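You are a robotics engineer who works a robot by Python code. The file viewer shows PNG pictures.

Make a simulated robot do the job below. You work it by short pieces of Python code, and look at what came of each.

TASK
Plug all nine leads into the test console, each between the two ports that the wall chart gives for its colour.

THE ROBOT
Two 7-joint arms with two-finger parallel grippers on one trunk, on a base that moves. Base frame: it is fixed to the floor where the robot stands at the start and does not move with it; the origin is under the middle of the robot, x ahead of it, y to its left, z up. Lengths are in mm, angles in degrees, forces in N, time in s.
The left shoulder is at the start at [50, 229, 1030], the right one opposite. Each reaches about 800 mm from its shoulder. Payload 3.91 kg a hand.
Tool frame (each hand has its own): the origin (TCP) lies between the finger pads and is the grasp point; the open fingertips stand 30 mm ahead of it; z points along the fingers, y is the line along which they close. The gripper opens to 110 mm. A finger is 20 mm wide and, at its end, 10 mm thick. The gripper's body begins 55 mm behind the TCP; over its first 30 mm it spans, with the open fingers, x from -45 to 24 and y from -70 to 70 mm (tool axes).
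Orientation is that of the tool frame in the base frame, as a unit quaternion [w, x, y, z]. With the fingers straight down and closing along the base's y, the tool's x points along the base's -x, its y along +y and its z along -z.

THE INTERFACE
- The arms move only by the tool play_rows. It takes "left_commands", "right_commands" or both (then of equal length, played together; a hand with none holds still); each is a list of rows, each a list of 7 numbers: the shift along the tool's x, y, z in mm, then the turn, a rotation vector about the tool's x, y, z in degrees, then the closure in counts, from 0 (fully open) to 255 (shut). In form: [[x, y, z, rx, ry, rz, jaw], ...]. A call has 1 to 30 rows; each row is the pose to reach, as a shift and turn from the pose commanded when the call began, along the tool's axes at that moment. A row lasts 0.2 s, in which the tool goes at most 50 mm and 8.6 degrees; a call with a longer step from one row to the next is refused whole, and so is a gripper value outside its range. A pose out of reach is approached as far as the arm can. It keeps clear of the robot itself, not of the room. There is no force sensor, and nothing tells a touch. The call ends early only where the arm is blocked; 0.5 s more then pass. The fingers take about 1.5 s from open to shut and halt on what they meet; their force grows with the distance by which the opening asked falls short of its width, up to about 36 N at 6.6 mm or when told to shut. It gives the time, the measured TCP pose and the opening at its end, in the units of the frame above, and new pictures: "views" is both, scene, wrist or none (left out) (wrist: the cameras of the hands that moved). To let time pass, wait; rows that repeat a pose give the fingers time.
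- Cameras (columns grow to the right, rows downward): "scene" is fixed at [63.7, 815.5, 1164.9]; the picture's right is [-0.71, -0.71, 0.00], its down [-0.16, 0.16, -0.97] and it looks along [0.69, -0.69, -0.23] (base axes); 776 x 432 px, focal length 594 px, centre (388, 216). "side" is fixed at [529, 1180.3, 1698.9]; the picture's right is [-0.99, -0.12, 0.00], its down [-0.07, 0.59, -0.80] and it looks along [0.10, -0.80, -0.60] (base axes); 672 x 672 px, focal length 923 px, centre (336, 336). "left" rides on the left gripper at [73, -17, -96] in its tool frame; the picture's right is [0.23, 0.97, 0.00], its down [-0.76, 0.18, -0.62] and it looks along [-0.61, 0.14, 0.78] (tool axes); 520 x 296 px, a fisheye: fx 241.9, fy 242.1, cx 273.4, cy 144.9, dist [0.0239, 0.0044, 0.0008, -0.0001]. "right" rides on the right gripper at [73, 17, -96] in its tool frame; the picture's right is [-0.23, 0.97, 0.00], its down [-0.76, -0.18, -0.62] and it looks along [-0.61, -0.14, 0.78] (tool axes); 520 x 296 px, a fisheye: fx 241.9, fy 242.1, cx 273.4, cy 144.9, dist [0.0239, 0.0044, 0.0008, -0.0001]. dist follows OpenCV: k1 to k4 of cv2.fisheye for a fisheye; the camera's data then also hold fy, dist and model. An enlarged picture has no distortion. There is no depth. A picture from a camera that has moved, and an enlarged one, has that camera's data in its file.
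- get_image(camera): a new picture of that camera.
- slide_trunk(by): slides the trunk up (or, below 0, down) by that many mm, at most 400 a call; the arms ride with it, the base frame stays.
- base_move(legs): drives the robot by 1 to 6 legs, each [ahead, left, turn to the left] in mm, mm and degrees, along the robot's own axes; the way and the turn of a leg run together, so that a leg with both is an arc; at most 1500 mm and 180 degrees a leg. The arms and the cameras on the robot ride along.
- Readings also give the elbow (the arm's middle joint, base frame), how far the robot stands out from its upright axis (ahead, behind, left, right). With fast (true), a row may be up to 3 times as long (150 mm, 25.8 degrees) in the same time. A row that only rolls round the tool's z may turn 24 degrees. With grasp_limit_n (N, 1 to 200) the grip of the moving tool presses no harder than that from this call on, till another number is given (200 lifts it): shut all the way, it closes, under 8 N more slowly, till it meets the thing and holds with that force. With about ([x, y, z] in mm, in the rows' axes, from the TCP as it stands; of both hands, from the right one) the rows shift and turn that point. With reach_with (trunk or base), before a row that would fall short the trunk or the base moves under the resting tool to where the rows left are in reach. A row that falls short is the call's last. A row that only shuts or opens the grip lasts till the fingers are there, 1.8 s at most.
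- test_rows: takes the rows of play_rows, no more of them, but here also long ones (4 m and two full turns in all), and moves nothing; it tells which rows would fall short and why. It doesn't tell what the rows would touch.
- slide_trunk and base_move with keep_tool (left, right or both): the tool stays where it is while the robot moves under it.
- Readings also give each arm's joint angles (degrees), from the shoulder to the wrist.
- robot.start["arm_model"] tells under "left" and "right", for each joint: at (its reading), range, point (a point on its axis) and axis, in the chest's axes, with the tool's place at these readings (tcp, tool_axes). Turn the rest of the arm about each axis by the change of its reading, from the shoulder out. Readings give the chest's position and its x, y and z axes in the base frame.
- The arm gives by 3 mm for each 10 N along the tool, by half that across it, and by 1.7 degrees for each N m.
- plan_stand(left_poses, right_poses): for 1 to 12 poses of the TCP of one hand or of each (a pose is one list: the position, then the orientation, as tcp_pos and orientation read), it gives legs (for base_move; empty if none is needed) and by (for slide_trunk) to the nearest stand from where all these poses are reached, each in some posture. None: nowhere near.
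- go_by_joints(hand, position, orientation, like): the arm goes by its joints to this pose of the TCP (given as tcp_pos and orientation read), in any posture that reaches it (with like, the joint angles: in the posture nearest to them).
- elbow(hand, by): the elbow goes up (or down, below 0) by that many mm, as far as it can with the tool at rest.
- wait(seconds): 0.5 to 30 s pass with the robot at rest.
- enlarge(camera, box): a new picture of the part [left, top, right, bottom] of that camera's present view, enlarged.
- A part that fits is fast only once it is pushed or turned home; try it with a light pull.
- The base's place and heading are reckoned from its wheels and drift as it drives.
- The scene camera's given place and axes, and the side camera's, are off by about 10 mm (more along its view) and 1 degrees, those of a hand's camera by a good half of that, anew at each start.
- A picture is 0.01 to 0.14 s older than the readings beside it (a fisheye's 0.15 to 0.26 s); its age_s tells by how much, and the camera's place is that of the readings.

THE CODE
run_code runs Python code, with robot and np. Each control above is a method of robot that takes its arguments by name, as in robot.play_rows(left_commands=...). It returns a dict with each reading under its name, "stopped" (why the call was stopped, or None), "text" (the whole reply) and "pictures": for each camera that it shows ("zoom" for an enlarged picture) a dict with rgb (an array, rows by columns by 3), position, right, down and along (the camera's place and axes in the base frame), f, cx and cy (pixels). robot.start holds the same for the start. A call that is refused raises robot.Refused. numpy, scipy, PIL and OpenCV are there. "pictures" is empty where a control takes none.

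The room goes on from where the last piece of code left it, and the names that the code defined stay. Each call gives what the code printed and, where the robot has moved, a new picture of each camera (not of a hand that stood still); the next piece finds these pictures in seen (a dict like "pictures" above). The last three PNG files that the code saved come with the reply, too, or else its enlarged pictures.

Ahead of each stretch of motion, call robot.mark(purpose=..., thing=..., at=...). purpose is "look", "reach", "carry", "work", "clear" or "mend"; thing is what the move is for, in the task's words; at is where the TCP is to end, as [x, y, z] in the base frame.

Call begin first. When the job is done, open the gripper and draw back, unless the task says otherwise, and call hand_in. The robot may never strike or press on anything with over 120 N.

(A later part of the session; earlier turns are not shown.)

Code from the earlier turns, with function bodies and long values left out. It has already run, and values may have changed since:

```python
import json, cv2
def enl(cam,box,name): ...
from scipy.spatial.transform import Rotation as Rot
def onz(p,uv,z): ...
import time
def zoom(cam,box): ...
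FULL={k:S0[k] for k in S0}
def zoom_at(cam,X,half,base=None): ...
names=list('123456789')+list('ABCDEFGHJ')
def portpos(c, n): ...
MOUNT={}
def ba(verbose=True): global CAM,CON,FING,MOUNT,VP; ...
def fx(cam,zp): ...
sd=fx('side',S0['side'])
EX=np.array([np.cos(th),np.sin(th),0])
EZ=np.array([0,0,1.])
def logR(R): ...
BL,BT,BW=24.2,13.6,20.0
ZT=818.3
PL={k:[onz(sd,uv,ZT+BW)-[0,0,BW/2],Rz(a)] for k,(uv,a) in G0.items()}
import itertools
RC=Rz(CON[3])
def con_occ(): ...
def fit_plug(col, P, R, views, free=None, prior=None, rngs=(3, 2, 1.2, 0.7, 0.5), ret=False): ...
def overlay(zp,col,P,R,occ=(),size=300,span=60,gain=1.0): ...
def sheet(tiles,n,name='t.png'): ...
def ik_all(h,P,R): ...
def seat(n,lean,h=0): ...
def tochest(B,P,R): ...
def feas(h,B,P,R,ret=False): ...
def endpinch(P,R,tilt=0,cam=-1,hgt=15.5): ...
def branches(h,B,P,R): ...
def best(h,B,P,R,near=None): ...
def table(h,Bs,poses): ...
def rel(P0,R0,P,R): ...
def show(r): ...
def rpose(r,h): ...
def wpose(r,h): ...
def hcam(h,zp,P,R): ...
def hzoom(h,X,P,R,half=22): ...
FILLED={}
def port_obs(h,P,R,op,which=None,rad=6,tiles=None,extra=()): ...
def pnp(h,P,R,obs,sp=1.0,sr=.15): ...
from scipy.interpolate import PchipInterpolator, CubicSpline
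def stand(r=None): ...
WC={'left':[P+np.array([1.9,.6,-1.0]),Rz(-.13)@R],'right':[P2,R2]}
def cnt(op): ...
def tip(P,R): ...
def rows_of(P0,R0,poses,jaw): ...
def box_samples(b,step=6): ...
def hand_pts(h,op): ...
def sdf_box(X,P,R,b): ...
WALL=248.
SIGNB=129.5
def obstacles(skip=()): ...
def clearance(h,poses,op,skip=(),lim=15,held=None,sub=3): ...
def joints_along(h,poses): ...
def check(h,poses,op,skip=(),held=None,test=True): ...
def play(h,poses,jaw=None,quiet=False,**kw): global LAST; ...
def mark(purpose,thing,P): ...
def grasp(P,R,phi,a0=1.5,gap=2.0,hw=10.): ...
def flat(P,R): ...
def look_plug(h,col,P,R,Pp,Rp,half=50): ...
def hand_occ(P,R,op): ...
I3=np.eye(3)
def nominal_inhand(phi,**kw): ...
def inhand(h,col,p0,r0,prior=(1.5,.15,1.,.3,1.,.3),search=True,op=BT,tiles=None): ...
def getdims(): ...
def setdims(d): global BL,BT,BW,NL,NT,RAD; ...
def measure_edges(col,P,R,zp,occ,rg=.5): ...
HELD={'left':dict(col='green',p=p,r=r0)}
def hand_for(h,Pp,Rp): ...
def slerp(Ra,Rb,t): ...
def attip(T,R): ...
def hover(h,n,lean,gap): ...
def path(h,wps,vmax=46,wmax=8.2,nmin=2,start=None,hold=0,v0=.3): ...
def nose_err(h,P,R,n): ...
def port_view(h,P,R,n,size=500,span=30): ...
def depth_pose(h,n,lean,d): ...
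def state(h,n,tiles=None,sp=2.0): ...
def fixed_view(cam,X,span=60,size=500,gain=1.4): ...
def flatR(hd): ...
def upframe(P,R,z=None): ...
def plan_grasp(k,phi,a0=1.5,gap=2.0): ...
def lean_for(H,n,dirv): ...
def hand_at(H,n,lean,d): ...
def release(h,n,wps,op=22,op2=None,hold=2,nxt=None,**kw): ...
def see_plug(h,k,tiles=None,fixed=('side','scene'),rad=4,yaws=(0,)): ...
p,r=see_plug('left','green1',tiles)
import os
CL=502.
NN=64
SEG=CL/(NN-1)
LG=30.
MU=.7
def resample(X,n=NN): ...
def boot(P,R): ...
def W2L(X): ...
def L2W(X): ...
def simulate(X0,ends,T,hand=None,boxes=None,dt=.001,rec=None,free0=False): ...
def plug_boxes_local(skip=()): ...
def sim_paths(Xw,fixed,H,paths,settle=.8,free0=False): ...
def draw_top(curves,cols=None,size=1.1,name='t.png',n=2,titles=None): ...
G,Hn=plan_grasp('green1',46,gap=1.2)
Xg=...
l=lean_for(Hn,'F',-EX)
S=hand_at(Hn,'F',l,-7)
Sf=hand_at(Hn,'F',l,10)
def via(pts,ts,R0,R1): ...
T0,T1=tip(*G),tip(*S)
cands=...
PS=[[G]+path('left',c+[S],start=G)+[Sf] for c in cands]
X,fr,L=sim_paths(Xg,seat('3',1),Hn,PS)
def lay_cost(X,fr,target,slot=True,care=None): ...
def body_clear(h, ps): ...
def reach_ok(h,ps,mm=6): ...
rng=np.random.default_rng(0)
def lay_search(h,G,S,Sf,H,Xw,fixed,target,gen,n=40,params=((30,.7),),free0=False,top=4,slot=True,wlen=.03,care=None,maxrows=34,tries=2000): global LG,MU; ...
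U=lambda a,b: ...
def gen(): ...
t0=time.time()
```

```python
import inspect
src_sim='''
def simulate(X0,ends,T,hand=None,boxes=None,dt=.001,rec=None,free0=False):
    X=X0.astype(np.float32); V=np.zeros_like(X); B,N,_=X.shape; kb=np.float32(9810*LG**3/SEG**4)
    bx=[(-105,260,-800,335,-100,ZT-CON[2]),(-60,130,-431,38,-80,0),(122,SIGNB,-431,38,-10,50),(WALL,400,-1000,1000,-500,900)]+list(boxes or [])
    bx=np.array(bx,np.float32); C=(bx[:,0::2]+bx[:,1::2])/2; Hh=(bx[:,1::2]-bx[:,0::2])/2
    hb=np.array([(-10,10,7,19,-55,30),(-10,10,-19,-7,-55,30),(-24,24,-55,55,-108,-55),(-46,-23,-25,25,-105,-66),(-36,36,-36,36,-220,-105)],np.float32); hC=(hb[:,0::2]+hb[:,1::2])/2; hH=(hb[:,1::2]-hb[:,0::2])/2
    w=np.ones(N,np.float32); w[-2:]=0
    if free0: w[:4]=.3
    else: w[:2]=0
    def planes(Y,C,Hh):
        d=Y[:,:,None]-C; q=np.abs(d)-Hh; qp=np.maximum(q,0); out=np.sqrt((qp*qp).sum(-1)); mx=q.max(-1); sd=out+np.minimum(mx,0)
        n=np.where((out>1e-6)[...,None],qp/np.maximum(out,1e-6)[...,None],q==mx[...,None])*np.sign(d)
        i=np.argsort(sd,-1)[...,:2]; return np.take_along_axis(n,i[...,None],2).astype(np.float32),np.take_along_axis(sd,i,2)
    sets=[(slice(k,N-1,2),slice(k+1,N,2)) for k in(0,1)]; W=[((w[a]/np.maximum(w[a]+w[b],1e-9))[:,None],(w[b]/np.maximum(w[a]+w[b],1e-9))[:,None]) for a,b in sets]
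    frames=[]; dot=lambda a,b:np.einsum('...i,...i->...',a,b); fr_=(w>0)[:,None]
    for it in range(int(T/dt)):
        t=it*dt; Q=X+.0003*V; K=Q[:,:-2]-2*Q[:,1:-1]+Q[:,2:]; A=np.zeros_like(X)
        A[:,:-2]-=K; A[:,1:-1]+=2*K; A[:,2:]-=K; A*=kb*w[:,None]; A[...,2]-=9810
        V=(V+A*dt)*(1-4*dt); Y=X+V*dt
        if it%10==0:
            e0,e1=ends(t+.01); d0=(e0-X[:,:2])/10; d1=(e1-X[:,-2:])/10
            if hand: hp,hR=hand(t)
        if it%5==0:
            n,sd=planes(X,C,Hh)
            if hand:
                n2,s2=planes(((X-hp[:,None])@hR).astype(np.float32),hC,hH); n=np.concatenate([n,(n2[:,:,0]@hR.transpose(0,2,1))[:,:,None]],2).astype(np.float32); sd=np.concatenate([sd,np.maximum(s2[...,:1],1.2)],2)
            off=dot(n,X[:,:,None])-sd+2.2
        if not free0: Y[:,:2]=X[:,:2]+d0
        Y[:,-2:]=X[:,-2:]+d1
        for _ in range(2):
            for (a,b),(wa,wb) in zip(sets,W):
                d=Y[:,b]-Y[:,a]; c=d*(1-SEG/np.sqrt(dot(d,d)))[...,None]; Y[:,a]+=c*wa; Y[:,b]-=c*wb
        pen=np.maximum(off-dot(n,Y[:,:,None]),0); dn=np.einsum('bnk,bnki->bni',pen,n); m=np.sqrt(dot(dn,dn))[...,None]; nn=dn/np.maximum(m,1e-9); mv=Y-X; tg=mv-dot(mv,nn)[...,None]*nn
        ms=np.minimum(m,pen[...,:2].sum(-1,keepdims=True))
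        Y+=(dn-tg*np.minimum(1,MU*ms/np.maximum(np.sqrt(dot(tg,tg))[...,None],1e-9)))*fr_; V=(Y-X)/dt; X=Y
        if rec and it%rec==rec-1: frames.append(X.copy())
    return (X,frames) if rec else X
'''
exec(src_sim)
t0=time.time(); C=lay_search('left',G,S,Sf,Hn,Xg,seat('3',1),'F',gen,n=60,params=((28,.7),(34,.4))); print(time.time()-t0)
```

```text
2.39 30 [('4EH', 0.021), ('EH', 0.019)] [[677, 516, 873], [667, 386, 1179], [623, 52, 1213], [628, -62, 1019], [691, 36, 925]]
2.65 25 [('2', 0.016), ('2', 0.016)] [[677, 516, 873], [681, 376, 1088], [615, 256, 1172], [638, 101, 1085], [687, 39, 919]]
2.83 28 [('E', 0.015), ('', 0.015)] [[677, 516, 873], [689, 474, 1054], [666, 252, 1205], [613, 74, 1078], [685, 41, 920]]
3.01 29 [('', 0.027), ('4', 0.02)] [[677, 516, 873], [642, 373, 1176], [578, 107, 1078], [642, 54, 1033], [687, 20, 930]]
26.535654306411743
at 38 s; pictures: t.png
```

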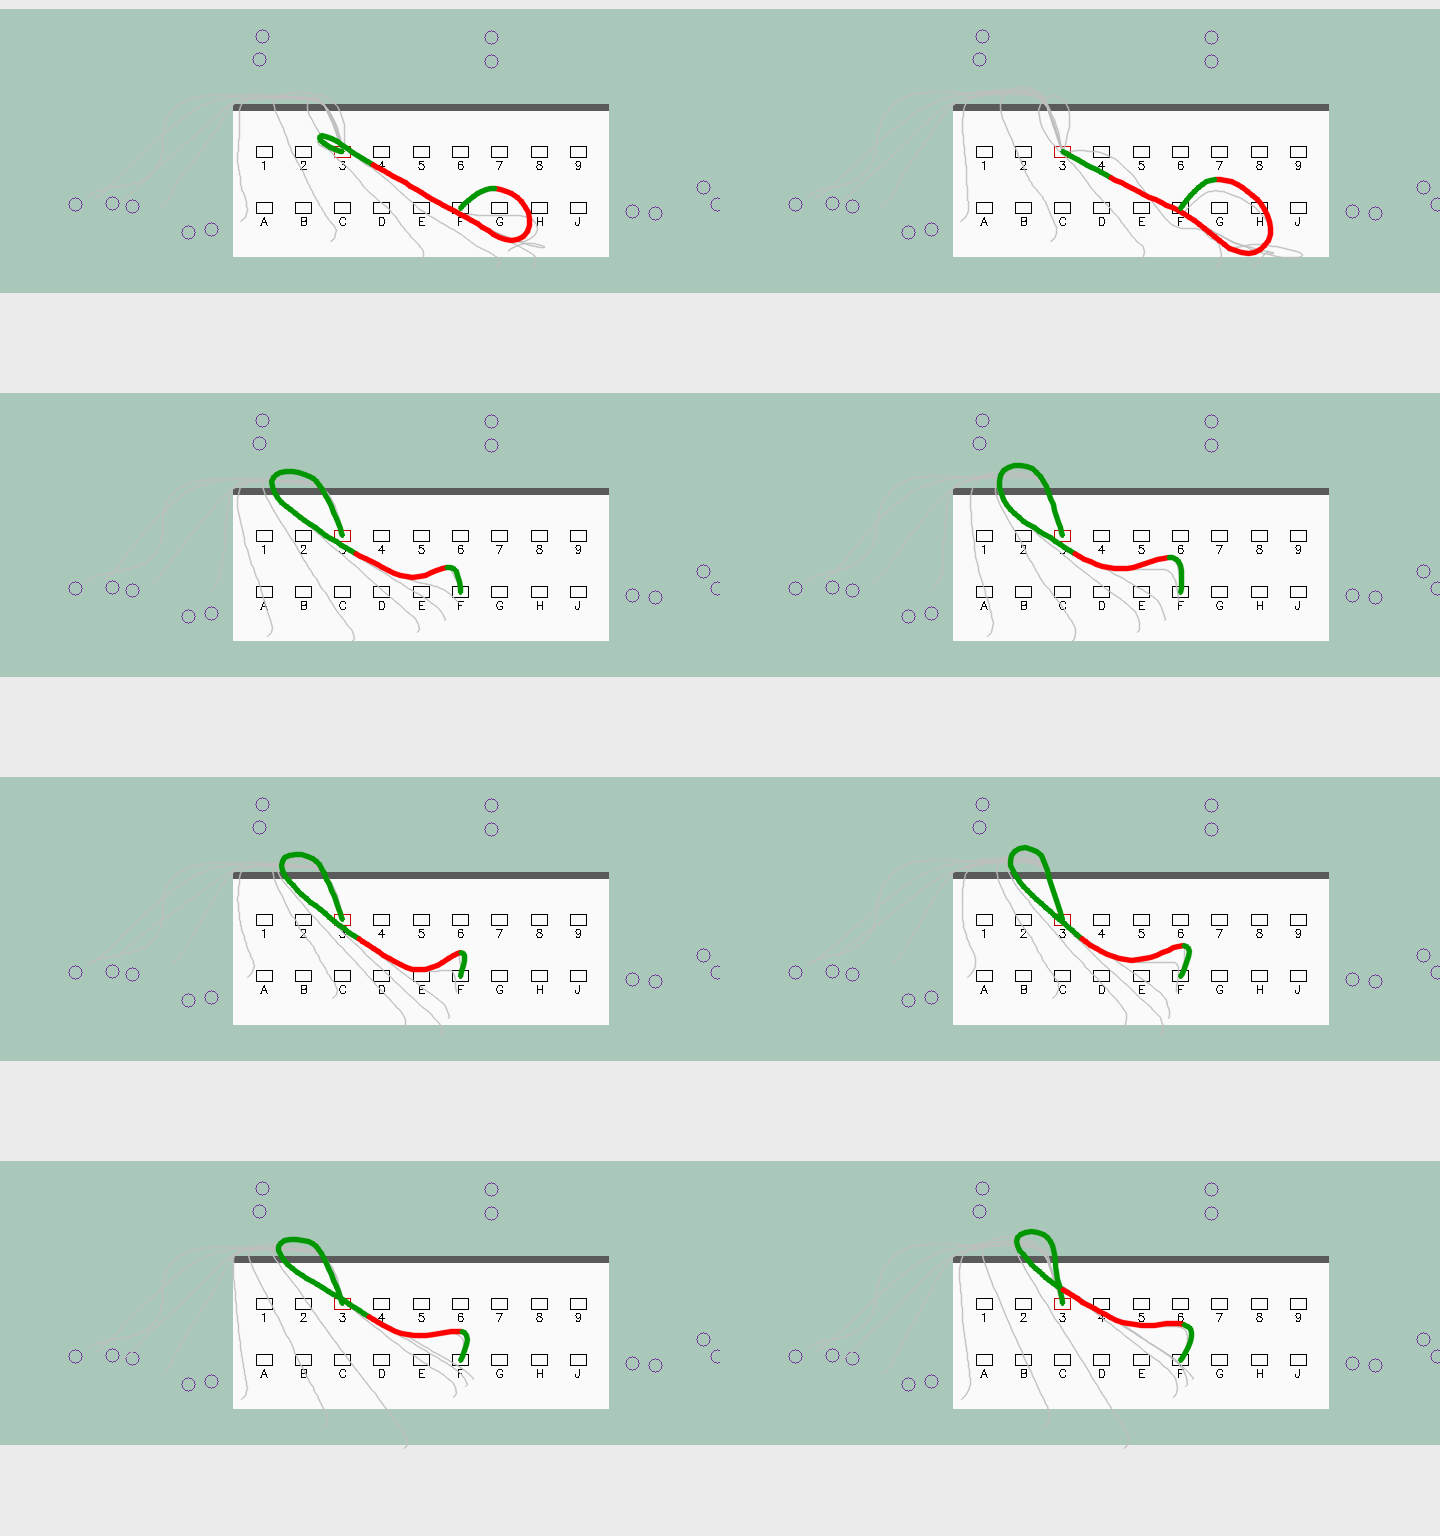

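```python
def gen():
    t=np.sort([U(.02,.2),U(.1,.5),U(.35,.85)])
    return via([T0+[2,-3,45],[U(540,640),U(400,520),U(1000,1170)],[U(520,620),U(150,350),U(950,1170)],[U(540,640),U(-40,140),U(930,1050)],T1+[U(-50,-10),U(-10,30),U(10,40)]],[.02,*t,.97],G[1],S[1])
t0=time.time(); C=lay_search('left',G,S,Sf,Hn,Xg,seat('3',1),'F',gen,n=70,params=((28,.7),(34,.4))); print(time.time()-t0)
```

```text
1.89 29 [('4', 0.03), ('4', 0.019)] [[677, 516, 873], [639, 401, 1082], [565, 292, 1162], [625, -34, 1045], [682, 65, 935]]
4.12 27 [('2E', 0.03), ('2', 0.031)] [[677, 516, 873], [621, 495, 1109], [607, 298, 1163], [635, 138, 987], [692, 35, 931]]
4.13 31 [('12E', 0.039), ('AE', 0.036)] [[677, 516, 873], [573, 442, 1163], [569, 198, 1084], [614, 49, 937], [688, 53, 928]]
4.15 33 [('AE', 0.067), ('', 0.028)] [[677, 516, 873], [553, 510, 1154], [599, 258, 1075], [618, 18, 930], [688, 34, 935]]
31.665076971054077
at 38 s; pictures: t.png
```

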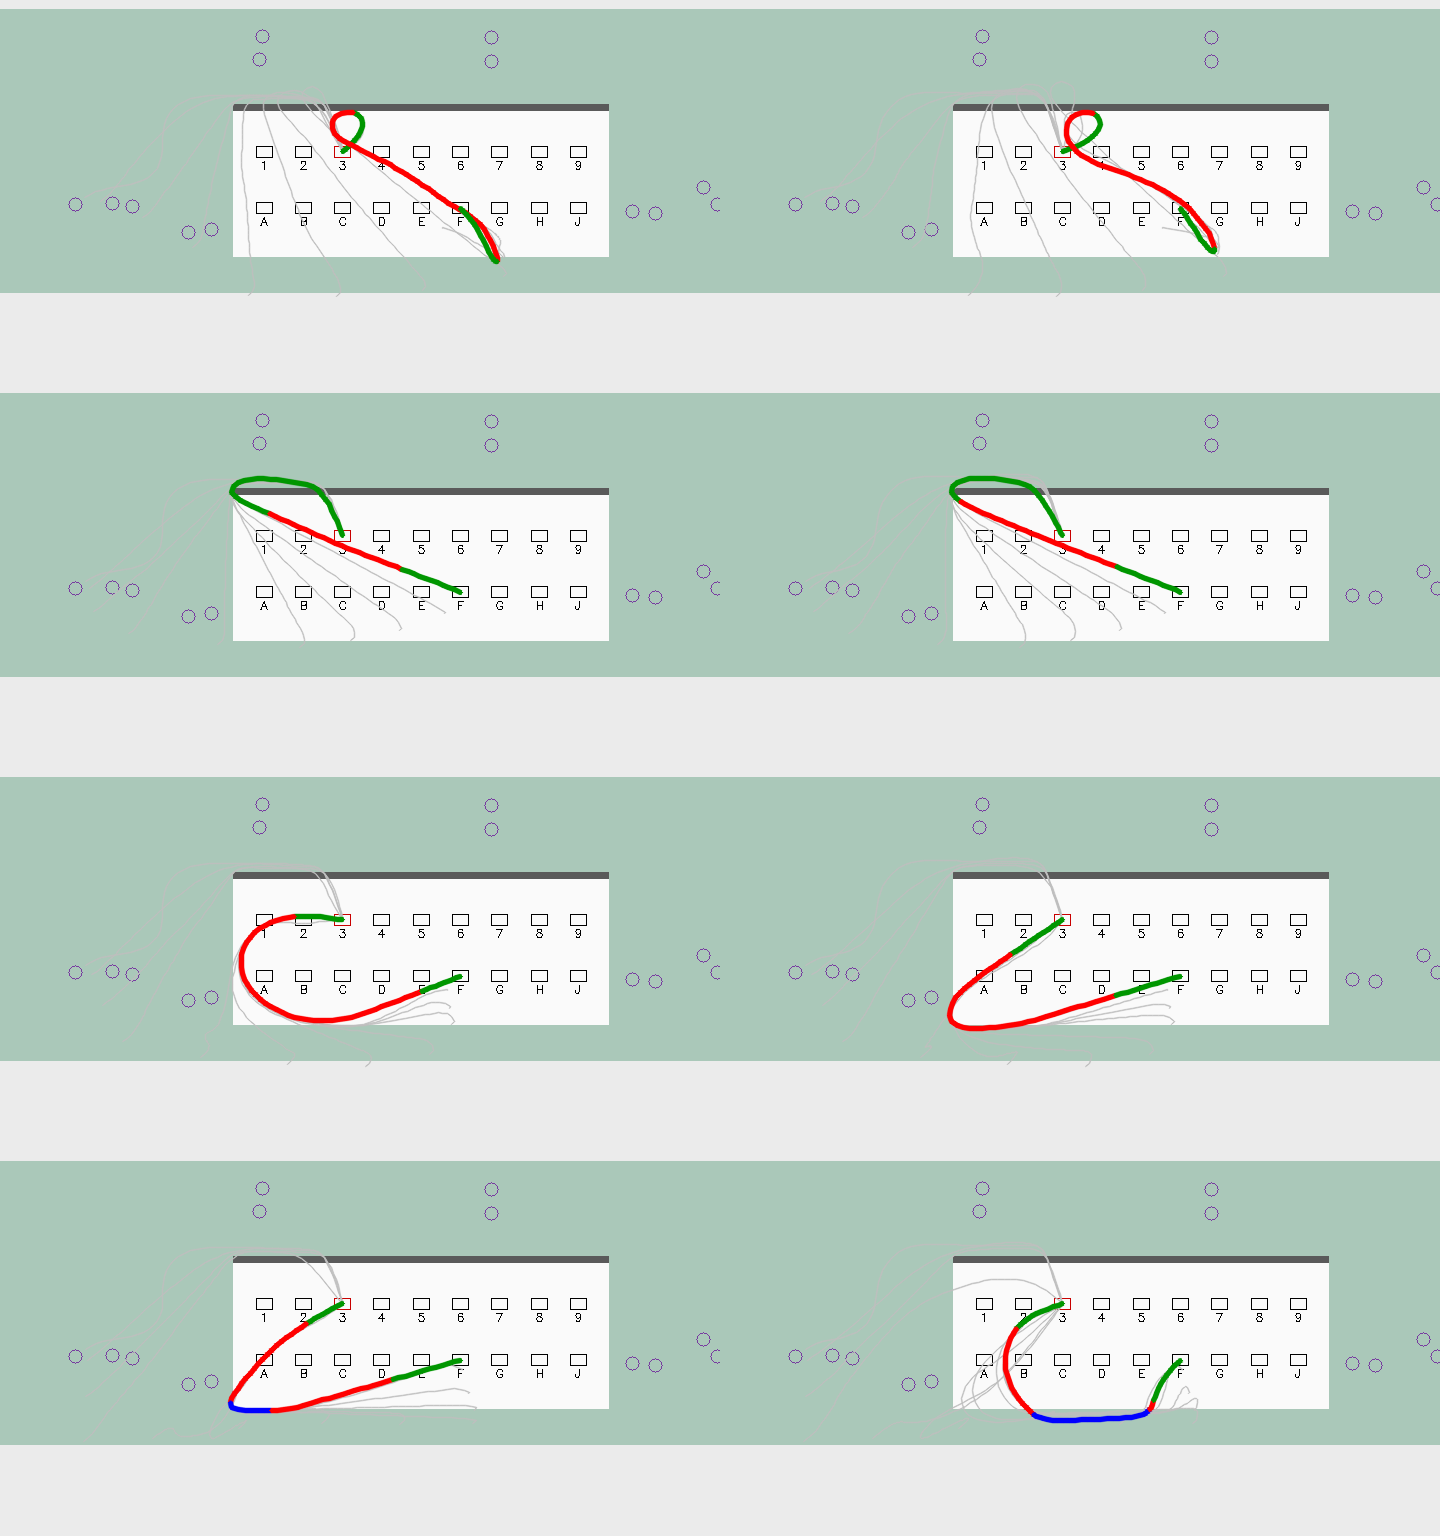

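```python
def lay_cost(X,fr,target,slot=True,care=None):
    B=len(X); c=np.zeros(B); det=[[] for _ in range(B)]
    for n in names:
        if n in FILLED or (care is not None and n not in care and n!=target): continue
        Y=X[:,:-8] if n==target else X; Xd=np.concatenate([Y,(Y[:,1:]+Y[:,:-1])/2],1)
        p=W2L(portpos(CON,n)); q=np.maximum(np.abs(Xd[...,:2]-p[:2])-[7,10],0); d=np.sqrt((q*q).sum(-1))
        wz=np.clip((50-Xd[...,2])/35,0.1,1)*(Xd[...,2]>-3); v=(np.clip(1-d/10,0,1)*wz).max(1); c+=v*(1.5 if n==target else .7)
        for i in np.where(v>.3)[0]: det[i].append(n)
    if slot: c+=((X[...,0]>131)&(X[...,1]<60)&(X[...,1]>-470)).any(1)*1.5
    st=np.max([np.linalg.norm(np.diff(f,axis=1),axis=2).sum(1) for f in fr],0)/(SEG*(X.shape[1]-1))-1
    c+=np.clip(st-.025,0,None)*60
    return c,det,st
def gen():
    t=np.sort([U(.05,.25),U(.2,.5),U(.45,.8)]); y=U(40,160)
    return via([T0+[2,-3,45],[U(620,690),U(330,430),U(1080,1170)],[U(570,620),y+U(0,60),U(1170,1250)],[U(570,640),y,U(950,1040)],T1+[U(-45,-15),U(-5,25),U(10,35)]],[.02,*t,.97],G[1],S[1])
t0=time.time(); C=lay_search('left',G,S,Sf,Hn,Xg,seat('3',1),'F',gen,n=70,params=((28,.7),(34,.4)),maxrows=36); print(time.time()-t0)
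```

```text
1.66 32 [('C', 0.025), ('C', 0.018)] [[677, 516, 873], [669, 373, 1099], [603, 110, 1236], [602, 90, 963], [682, 41, 919]]
1.67 31 [('C', 0.023), ('C', 0.017)] [[677, 516, 873], [672, 366, 1153], [573, 143, 1209], [611, 107, 1002], [686, 55, 936]]
1.68 29 [('C', 0.04), ('C', 0.017)] [[677, 516, 873], [669, 349, 1087], [595, 157, 1245], [615, 106, 974], [686, 56, 933]]
1.70 30 [('CE', 0.032), ('', 0.019)] [[677, 516, 873], [670, 392, 1104], [584, 157, 1232], [596, 145, 1010], [685, 41, 920]]
30.94135594367981
at 38 s; pictures: t.png
```

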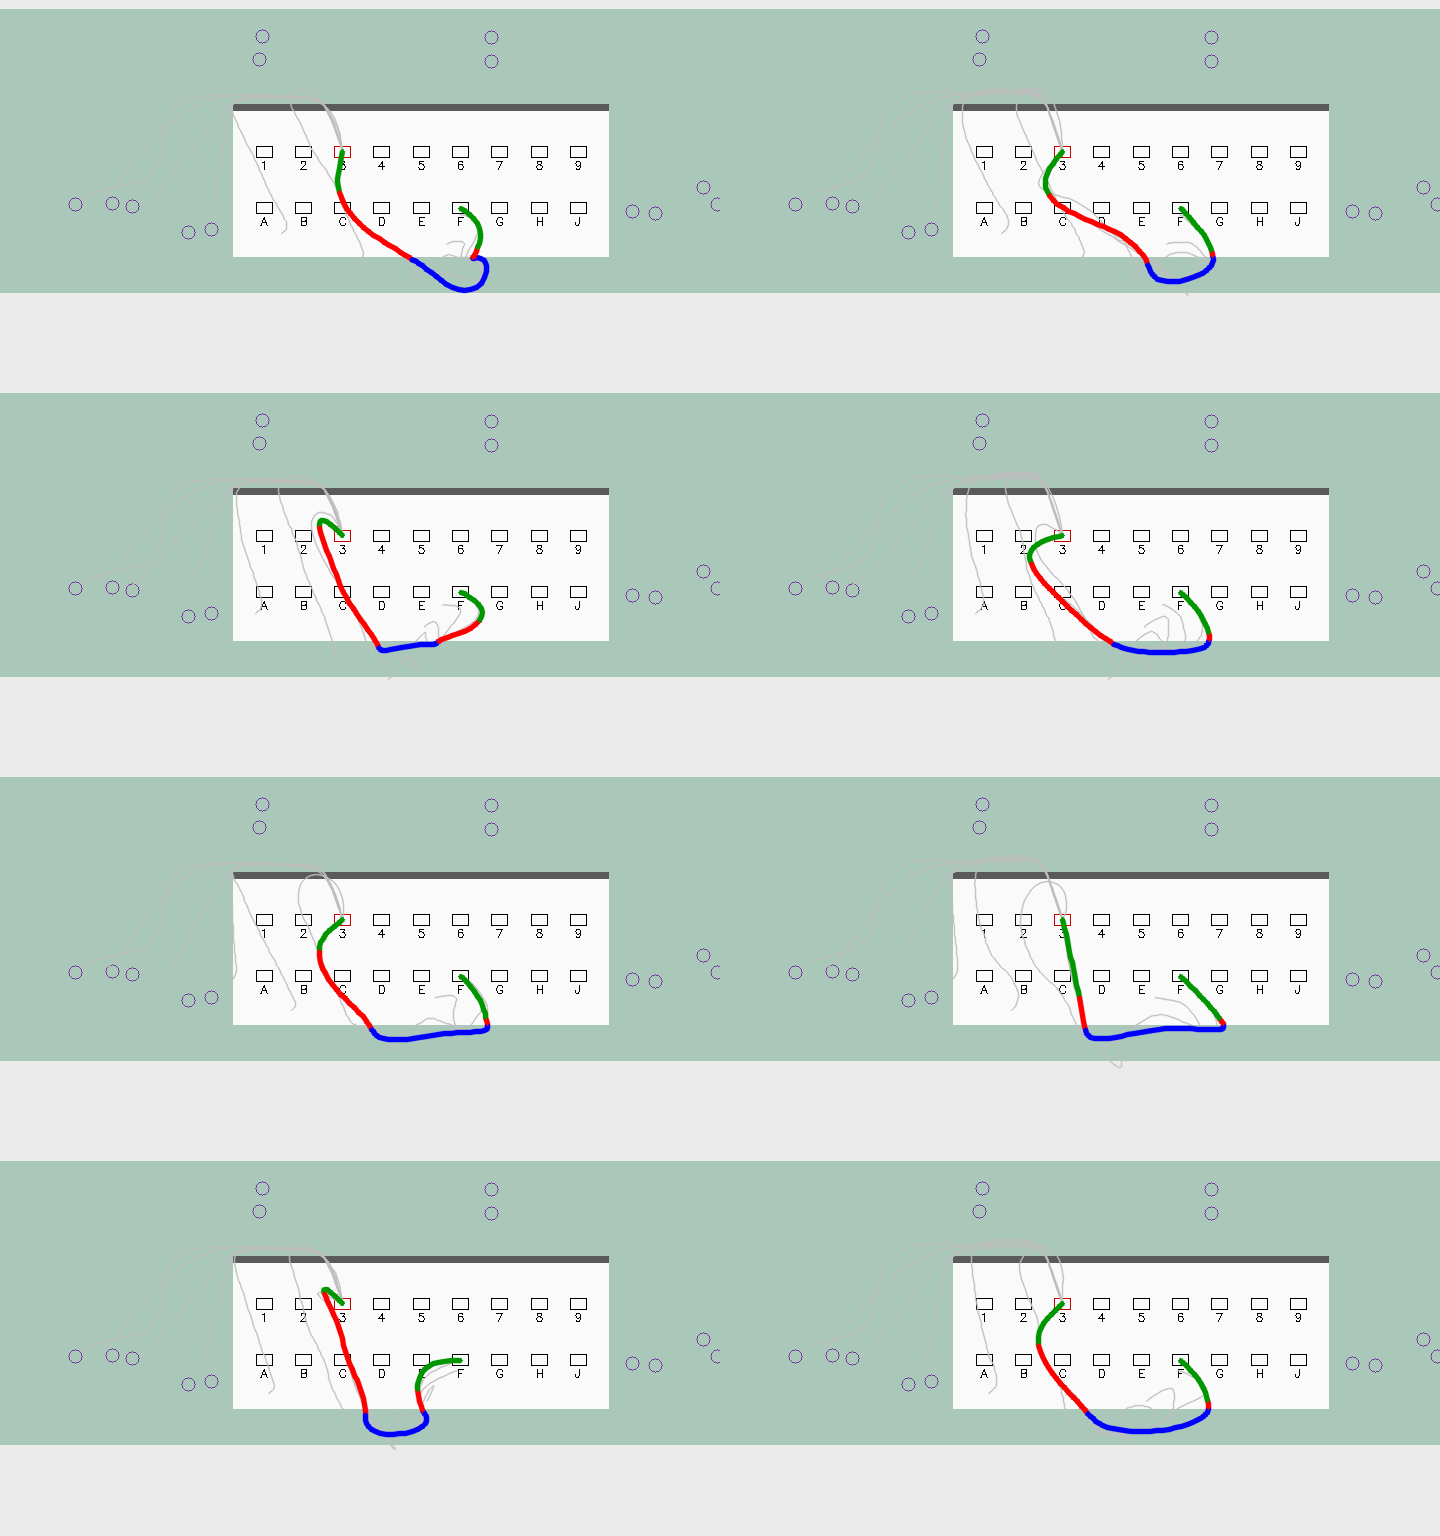

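```python
WC['left'][0]=WC['left'][0]-(p-PL['green1'][0])*[1,1,0]
def grip(h,k,G,Hn,op,wps=None,tiles=None,vmax=14):
    ps=path(h,(wps or [])+[G],vmax=vmax); mark('reach',k[:-1]+' lead',G[0])
    play(h,ps+[G],[cnt(op)]*len(ps)+[255])
    H=dict(Hn); isflat=H['w']>17
    pr=(1.5,.6,.15,.3,.3,.7) if isflat else (1.5,.15,.6,.3,.7,.3)
    p,r,inf,zp=inhand(h,H['col'],H['p'],H['r'],prior=pr,op=H['w'],tiles=tiles)
    print('in hand: off',H['r'].T@(p-H['p']),np.degrees(logR(H['r'].T@r)),'sd',inf['sd'],'rms %.2f n %d'%(inf['rms'],inf['n']))
    H['p'],H['r'],H['prior']=p,r,pr; HELD[h]=H; OLD[k]=PL.pop(k)
OLD={}
tiles=[]; grip('left','green1',G,Hn,27,tiles=tiles); sheet(tiles,1)
H=HELD['left']; S=hand_at(H,'F',l,-7); T1=tip(*S)
wps=via([T0+[2,-3,45],[678,410,1130],[598,95,1226],[605,65,990],T1+[-25,4,22]],[.02,.12,.4,.68,.97],G[1],S[1])+[S]
psA=path('left',wps[:3]); psB=path('left',wps[3:],start=wps[2],hold=3); print(len(psA),len(psB),body_clear('left',psA+psB)); check('left',psA+psB,20,held=(H['p'],H['r']))
```

```text
t 39.3 read-cmd [ 1.03 -1.19  2.53] [-0.07  0.   -0.03] open 18.8 q [  88   51 -126   86   79  -93  -15] elb [ 556  517 1177] chest z 1196.5
in hand: off [ 0.1  -0.77  0.04] [-0.02 -0.04 -0.14] sd [0.13 0.34 0.1  0.29 0.24 0.52] rms 0.08 n 43
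18 16 4.2089959945312785
34 rows; ik: min margin 1, max step 20, end [ 112  -14 -133  117   55  -72  148], none at []
  clear: {('finger', 'white1'): (14.8, 0), ('plug', 'table'): (11.7, 0), ('plug', 'console'): (7.0, 30)}
  test: every row is in reach
at 39 s; pictures: scene, left, side, t.png
```

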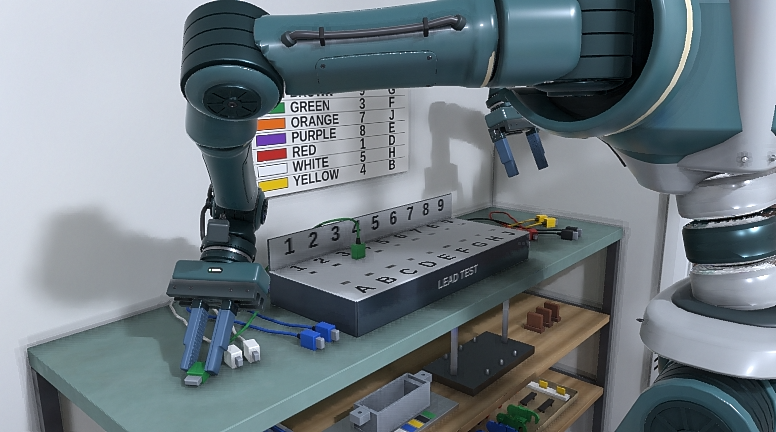

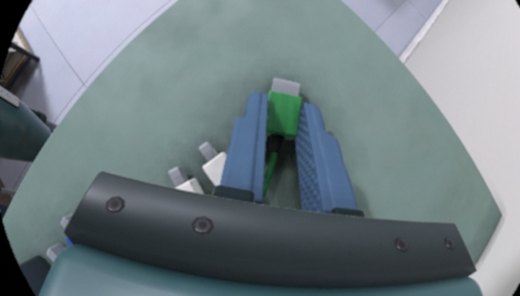

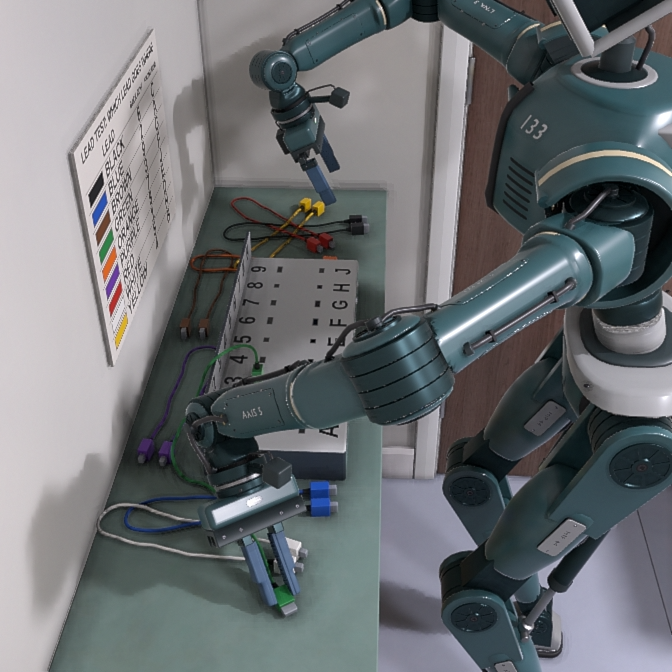

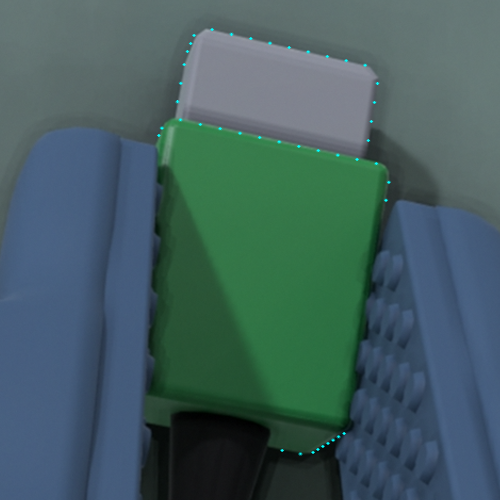

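```python
def profile(h,ps):
    B=stand()
    print(' '.join('%d/%d'%(best(h,B,*p)[0],body_clear(h,[p])) for p in ps))
res=[]
for t1,t2,t3,t4 in itertools.product((.03,.12),(.15,.25,.35),(.3,.45,.6),(.85,.97)):
    if not t1<t2<t3: continue
    w=via([T0+[2,-3,45],[678,410,1130],[602,95,1222],[610,65,990],T1+[-25,4,22]],[.01,t1,t2,t3,t4],G[1],S[1])+[S]
    ps=path('left',w[:3])+path('left',w[3:],start=w[2]); res.append((min(best('left',stand(),*p)[0] for p in ps),body_clear('left',ps),len(ps),(t1,t2,t3,t4),w))
res.sort(key=lambda r:-min(r[0],r[1]/3))
for r in res[:6]: print(np.round(r[:3]),r[3])
wps=res[0][4]; psA=path('left',wps[:3]); psB=path('left',wps[3:],start=wps[2],hold=3); profile('left',psA+psB); check('left',psA+psB,20,held=(H['p'],H['r']))
out=[]
for LG,MU in((26,.8),(30,.6),(34,.4),(40,.6)):
    X,fr,L=sim_paths(Xg,seat('3',1),H,[[G]+psA+psB+[Sf]]); print(lay_cost(X,fr,'F')); out.append([f[0] for f in fr]+[X[0]])
draw_top(out,size=.7); LG,MU=30,.7
```

```text
[ 7. 38. 35.] (0.12, 0.25, 0.3, 0.85)
[ 7. 38. 33.] (0.12, 0.25, 0.45, 0.85)
[ 7. 23. 32.] (0.12, 0.25, 0.6, 0.85)
[ 7. 38. 33.] (0.12, 0.35, 0.45, 0.85)
[ 7. 26. 31.] (0.12, 0.35, 0.6, 0.85)
[ 6. 38. 35.] (0.12, 0.15, 0.3, 0.85)
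20/281 18/280 15/276 11/270 9/261 7/252 7/242 6/229 6/214 7/195 9/174 10/152 13/136 13/121 12/105 11/95 11/90 11/89 12/89 16/89 20/88 26/88 26/87 26/86 27/80 28/72 29/65 29/59 26/55 24/53 24/50 24/43 24/40 23/38 22/38 22/38 22/38 22/38
38 rows; ik: min margin 1, max step 13, end [ 107  -10 -130  117   52  -77  144], none at []
  clear: {('finger', 'white1'): (14.8, 0), ('plug', 'table'): (11.9, 0), ('plug', 'console'): (7.0, 34)}
  test: every row is in reach
(array([0.7]), [['D']], array([0.02], dtype=float32))
(array([0.23]), [[]], array([0.03], dtype=float32))
(array([0.7]), [['D']], array([0.02], dtype=float32))
(array([0.66]), [['D', 'E']], array([0.02], dtype=float32))
at 39 s; pictures: scene, side, t.png
```

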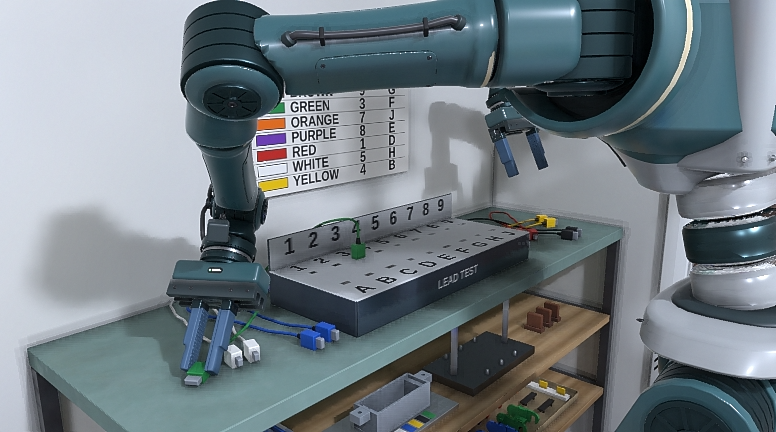

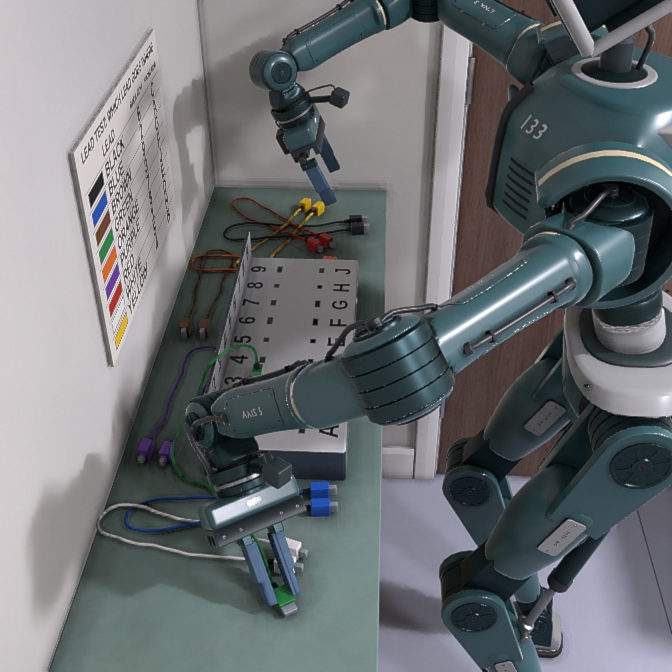

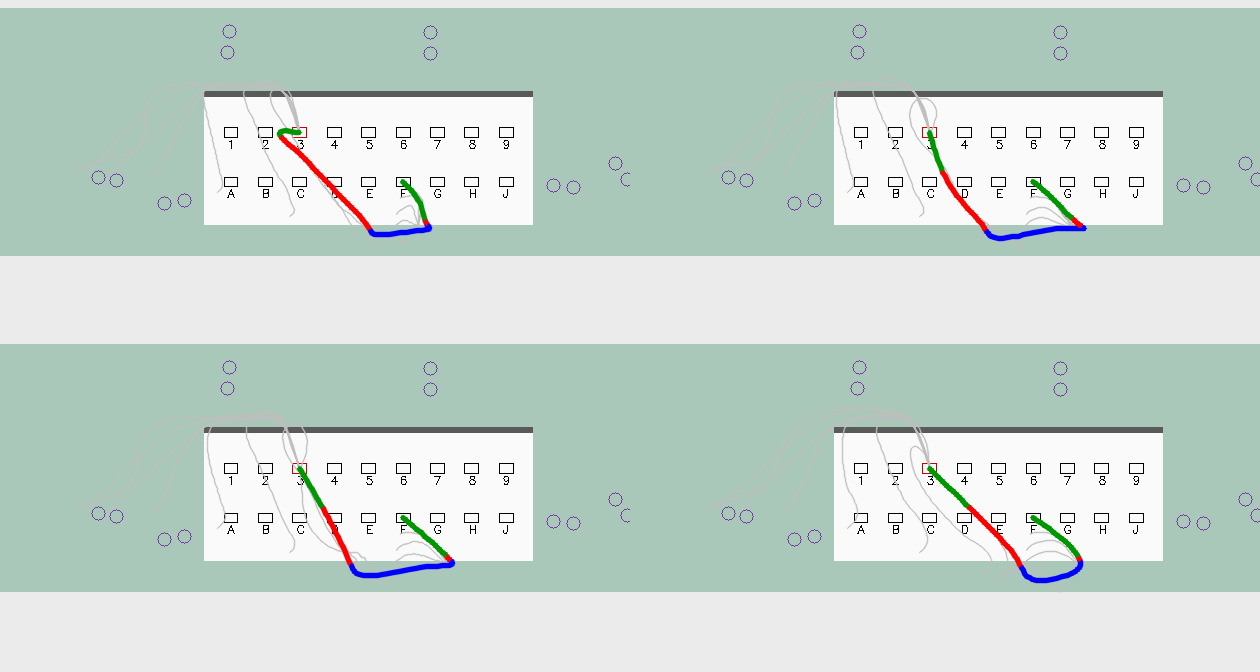

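```python
wps=via([T0+[2,-3,45],[678,410,1130],[602,110,1222],[610,95,990],T1+[-25,8,22]],[.01,.14,.33,.48,.85],G[1],S[1])+[S]
psA=path('left',wps[:3]); mark('carry','green lead',S[0]); play('left',psA)
```

```text
t 43.2 read-cmd [ 0.53 -1.9   2.38] [ 0.05  0.03 -0.12] open 18.8 q [ 147   12 -108   97  146 -102   38] elb [ 524  330 1451] chest z 1196.0
at 43 s; pictures: scene, left, side
```

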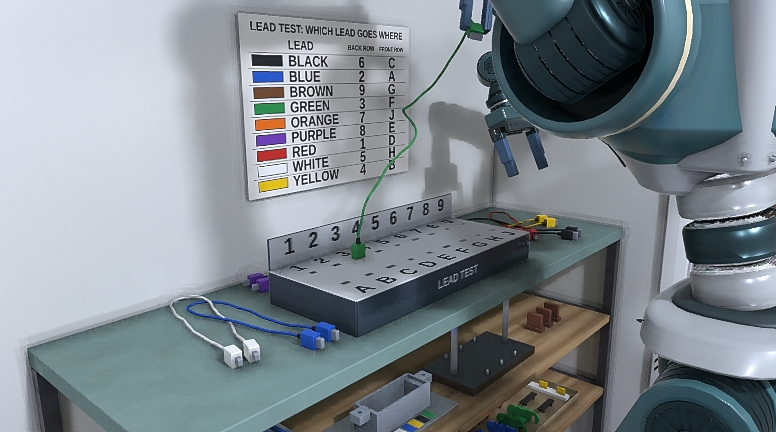

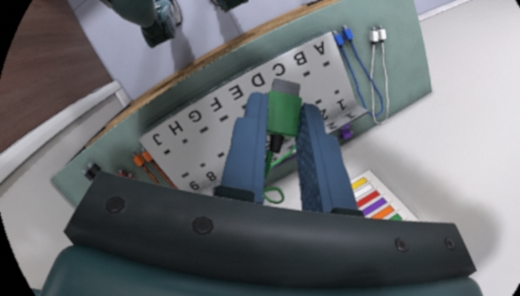

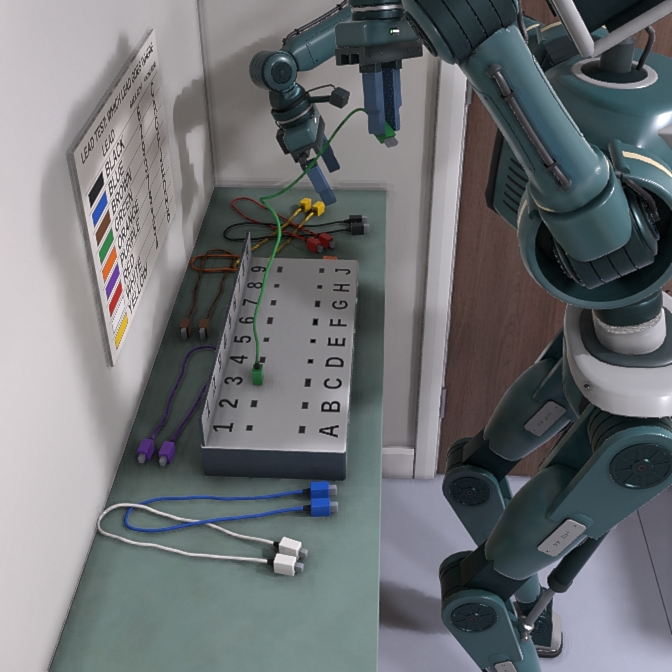

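```python
CAL1=dict(hand=[a.copy() for a in WC['left']],H=dict(HELD['left']),scene=fx('scene',zoom('scene',[200,0,650,270])),side=fx('side',zoom('side',[170,90,470,390])))
psB=path('left',wps[3:],hold=3); check('left',psB,20,held=(H['p'],H['r'])); play('left',psB)
tiles=[]; P2_,R2_,e=state('left','F',tiles); tiles.append(fixed_view('scene',portpos(CON,'F')+EZ*10)); tiles.append(fixed_view('side',portpos(CON,'F')+EZ*10)); sheet(tiles,3)
```

```text
18 rows; ik: min margin 9, max step 15, end [ 112  -14 -133  117   55  -72  148], none at []
  clear: {('plug', 'console'): (7.0, 14)}
  test: every row is in reach
t 47.0 read-cmd [-0.41 -0.36  3.19] [-0.25  0.09 -0.31] open 18.8 q [ 114  -15 -133  117   56  -70  149] elb [ 626  192 1301] chest z 1195.6
ports 12478ABCDEGHJ rms 0.03 sd [0.04 0.04 0.03] hand-cmd [-1.79 -0.3   2.11] [-0.24 -0.02 -0.21] | nose [-1.81 -0.44  9.12] [ 0.   -0.24  0.21] | slip [-0.18 -0.04  0.22] [-0.03 -0.24 -0.16]
at 47 s; pictures: scene, left, side, t.png
```

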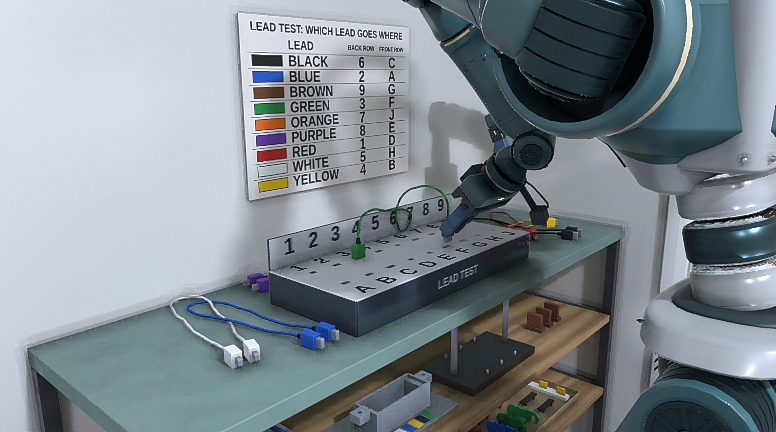

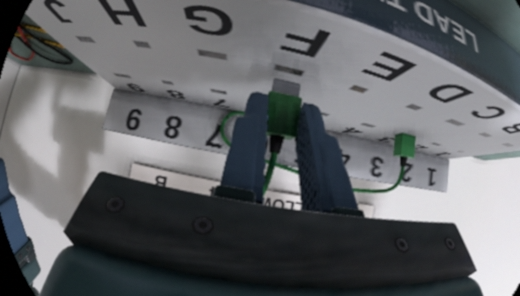

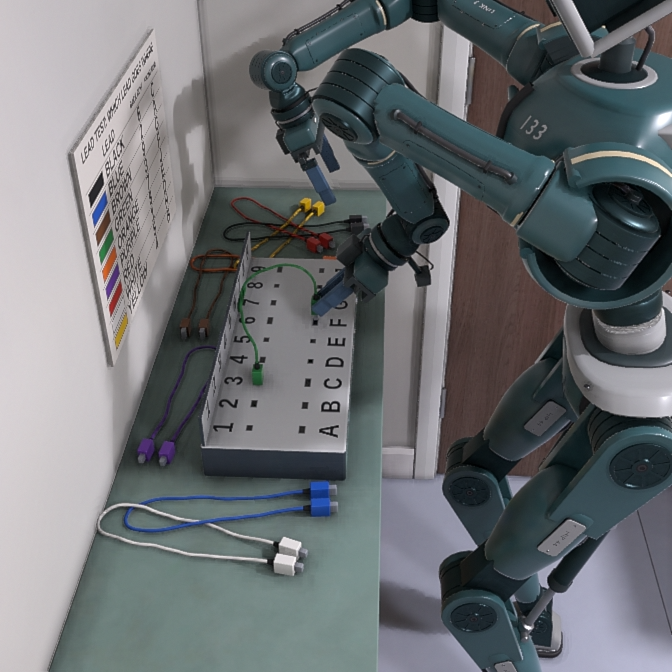

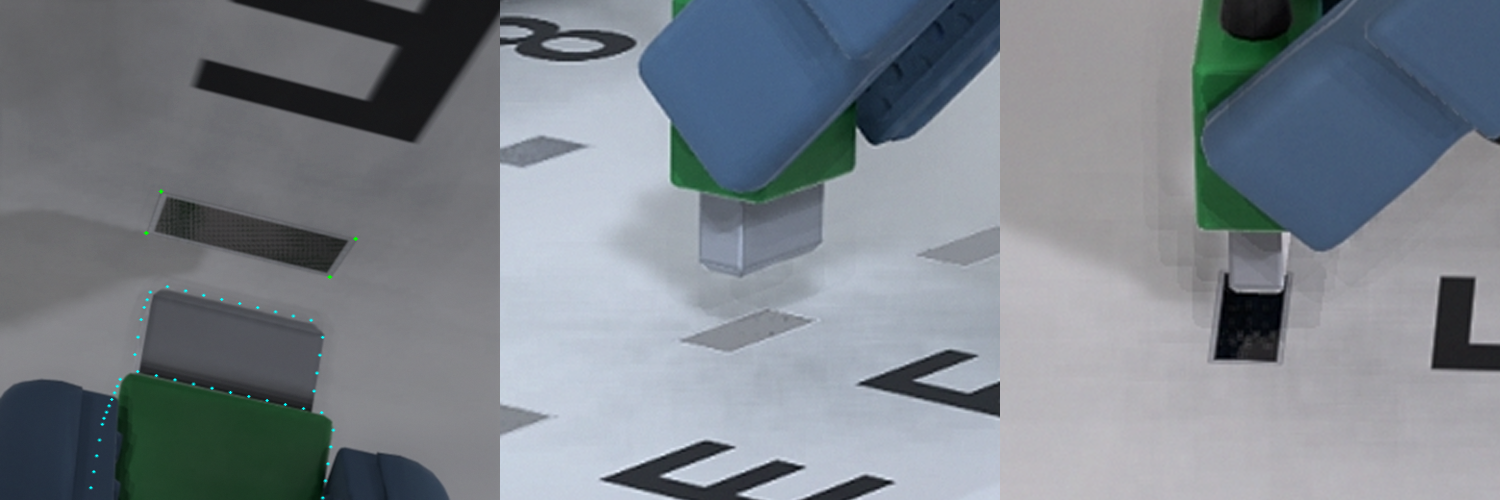

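```python
def cross_check(h,n,P,R,cams=('scene','side'),tiles=None):
    H=HELD[h]; Pp,Rp=P+R@H['p'],R@H['r']; occ=hand_occ(P,R,H['w'])+[(P+R@MOUNT[h][0],R@MOUNT[h][1],(-15,15,-15,15,-29,-1))]+con_occ()
    V=[(hzoom(h,Pp+Rp[:,0]*5,P,R,40),hand_occ(P,R,H['w']))]+[(fx(c,zoom_at(c,Pp,50 if c=='scene' else 56,fx(c,FULL[c]))),occ) for c in cams]
    pr=np.array(H['prior'])*1.0; pr[:3]=np.maximum(pr[:3],.4)
    Pq,Rq,inf=fit_plug(H['col'],Pp,Rp,V,prior=pr,rngs=(.8,.5,.4)); X=W2L(Pq+Rq[:,0]*22)-W2L(portpos(CON,n))
    print('cross-check: nose',X,'shift',(Pq-Pp)@RC,'tilt',inf['x'][3:],'rms %.2f n %d'%(inf['rms'],inf['n']))
    if tiles is not None: tiles+=[overlay(v[0],H['col'],Pq,Rq,v[1],400,span=55,gain=1.3) for v in V]
    return R.T@(Pq-P),R.T@Rq
tiles=[]; pq,rq=cross_check('left','F',P2_,R2_,tiles=tiles); sheet(tiles,3)
```

```text
cross-check: nose [-1.45 -0.18  9.19] shift [0.23 0.21 0.08] tilt [-0.06 -0.12 -0.32] rms 0.11 n 148
at 47 s; pictures: t.png
```

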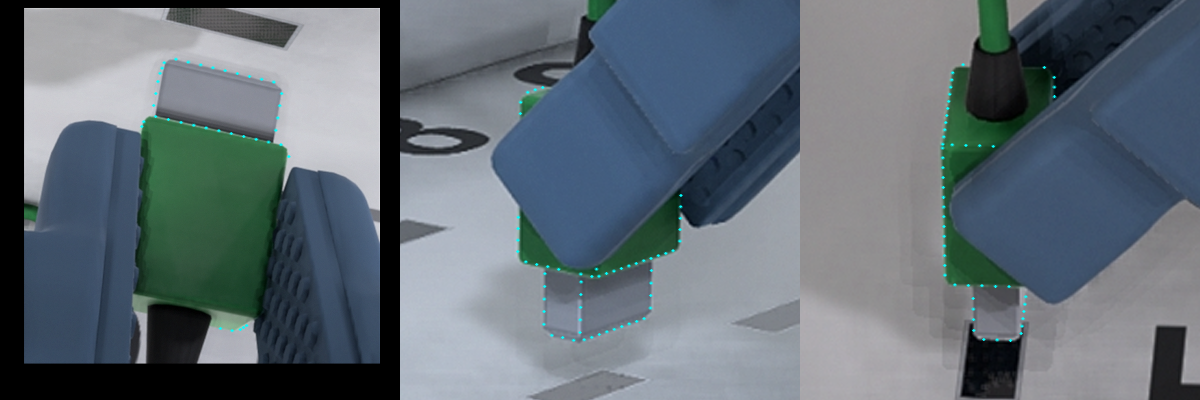

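```python
def insert(h,n,lean,P,R,press=16.5,tiles=None,pre=None):
    H=HELD[h]; WC[h]=[P,R]; mark('work',H['col']+' lead',hand_at(H,n,lean,10)[0]); d0=-nose_err(h,P,R,n)[0][2]
    ds=[d for d in(d0+1.5,(d0-1)/2+.5) if d<-2]+[-1.5,1,4,7,10,13,15.5,press,press,13,9.5,8,8,8,8]
    ok=play(h,(pre or [])+[hand_at(H,n,lean,d) for d in ds]); P2,R2,e=state(h,n,tiles)
    print('SEATED, HOLDS' if e[2]<-9.3 and (P2-WC[h][0])[2]<-1 else 'NOT SEATED?'); return P2,R2,e
HELD['left']['p']=(HELD['left']['p']+pq)/2
tiles=[]; insert('left','F',l,P2_,R2_,tiles=tiles); tiles.append(fixed_view('scene',portpos(CON,'F')+EZ*10)); tiles.append(fixed_view('side',portpos(CON,'F')+EZ*10)); sheet(tiles,3)
```

```text
t 50.5 read-cmd [ 0.75  0.08 -1.54] [-0.06  0.06  0.08] open 18.8 q [  97   -5 -126  115   45  -84  138] elb [ 655  243 1223] chest z 1195.9
ports CDEGHJ rms 0.04 sd [0.22 0.06 0.16] hand-cmd [-0.2  -0.2  -2.26] [-0.02  0.03  0.09] | nose [ -0.24  -0.17 -10.28] [-0.04 -0.02 -0.09] | slip [-0.18 -0.01  0.18] [-0.02  0.05  0.02]
SEATED, HOLDS
at 51 s; pictures: scene, left, side, t.png
```

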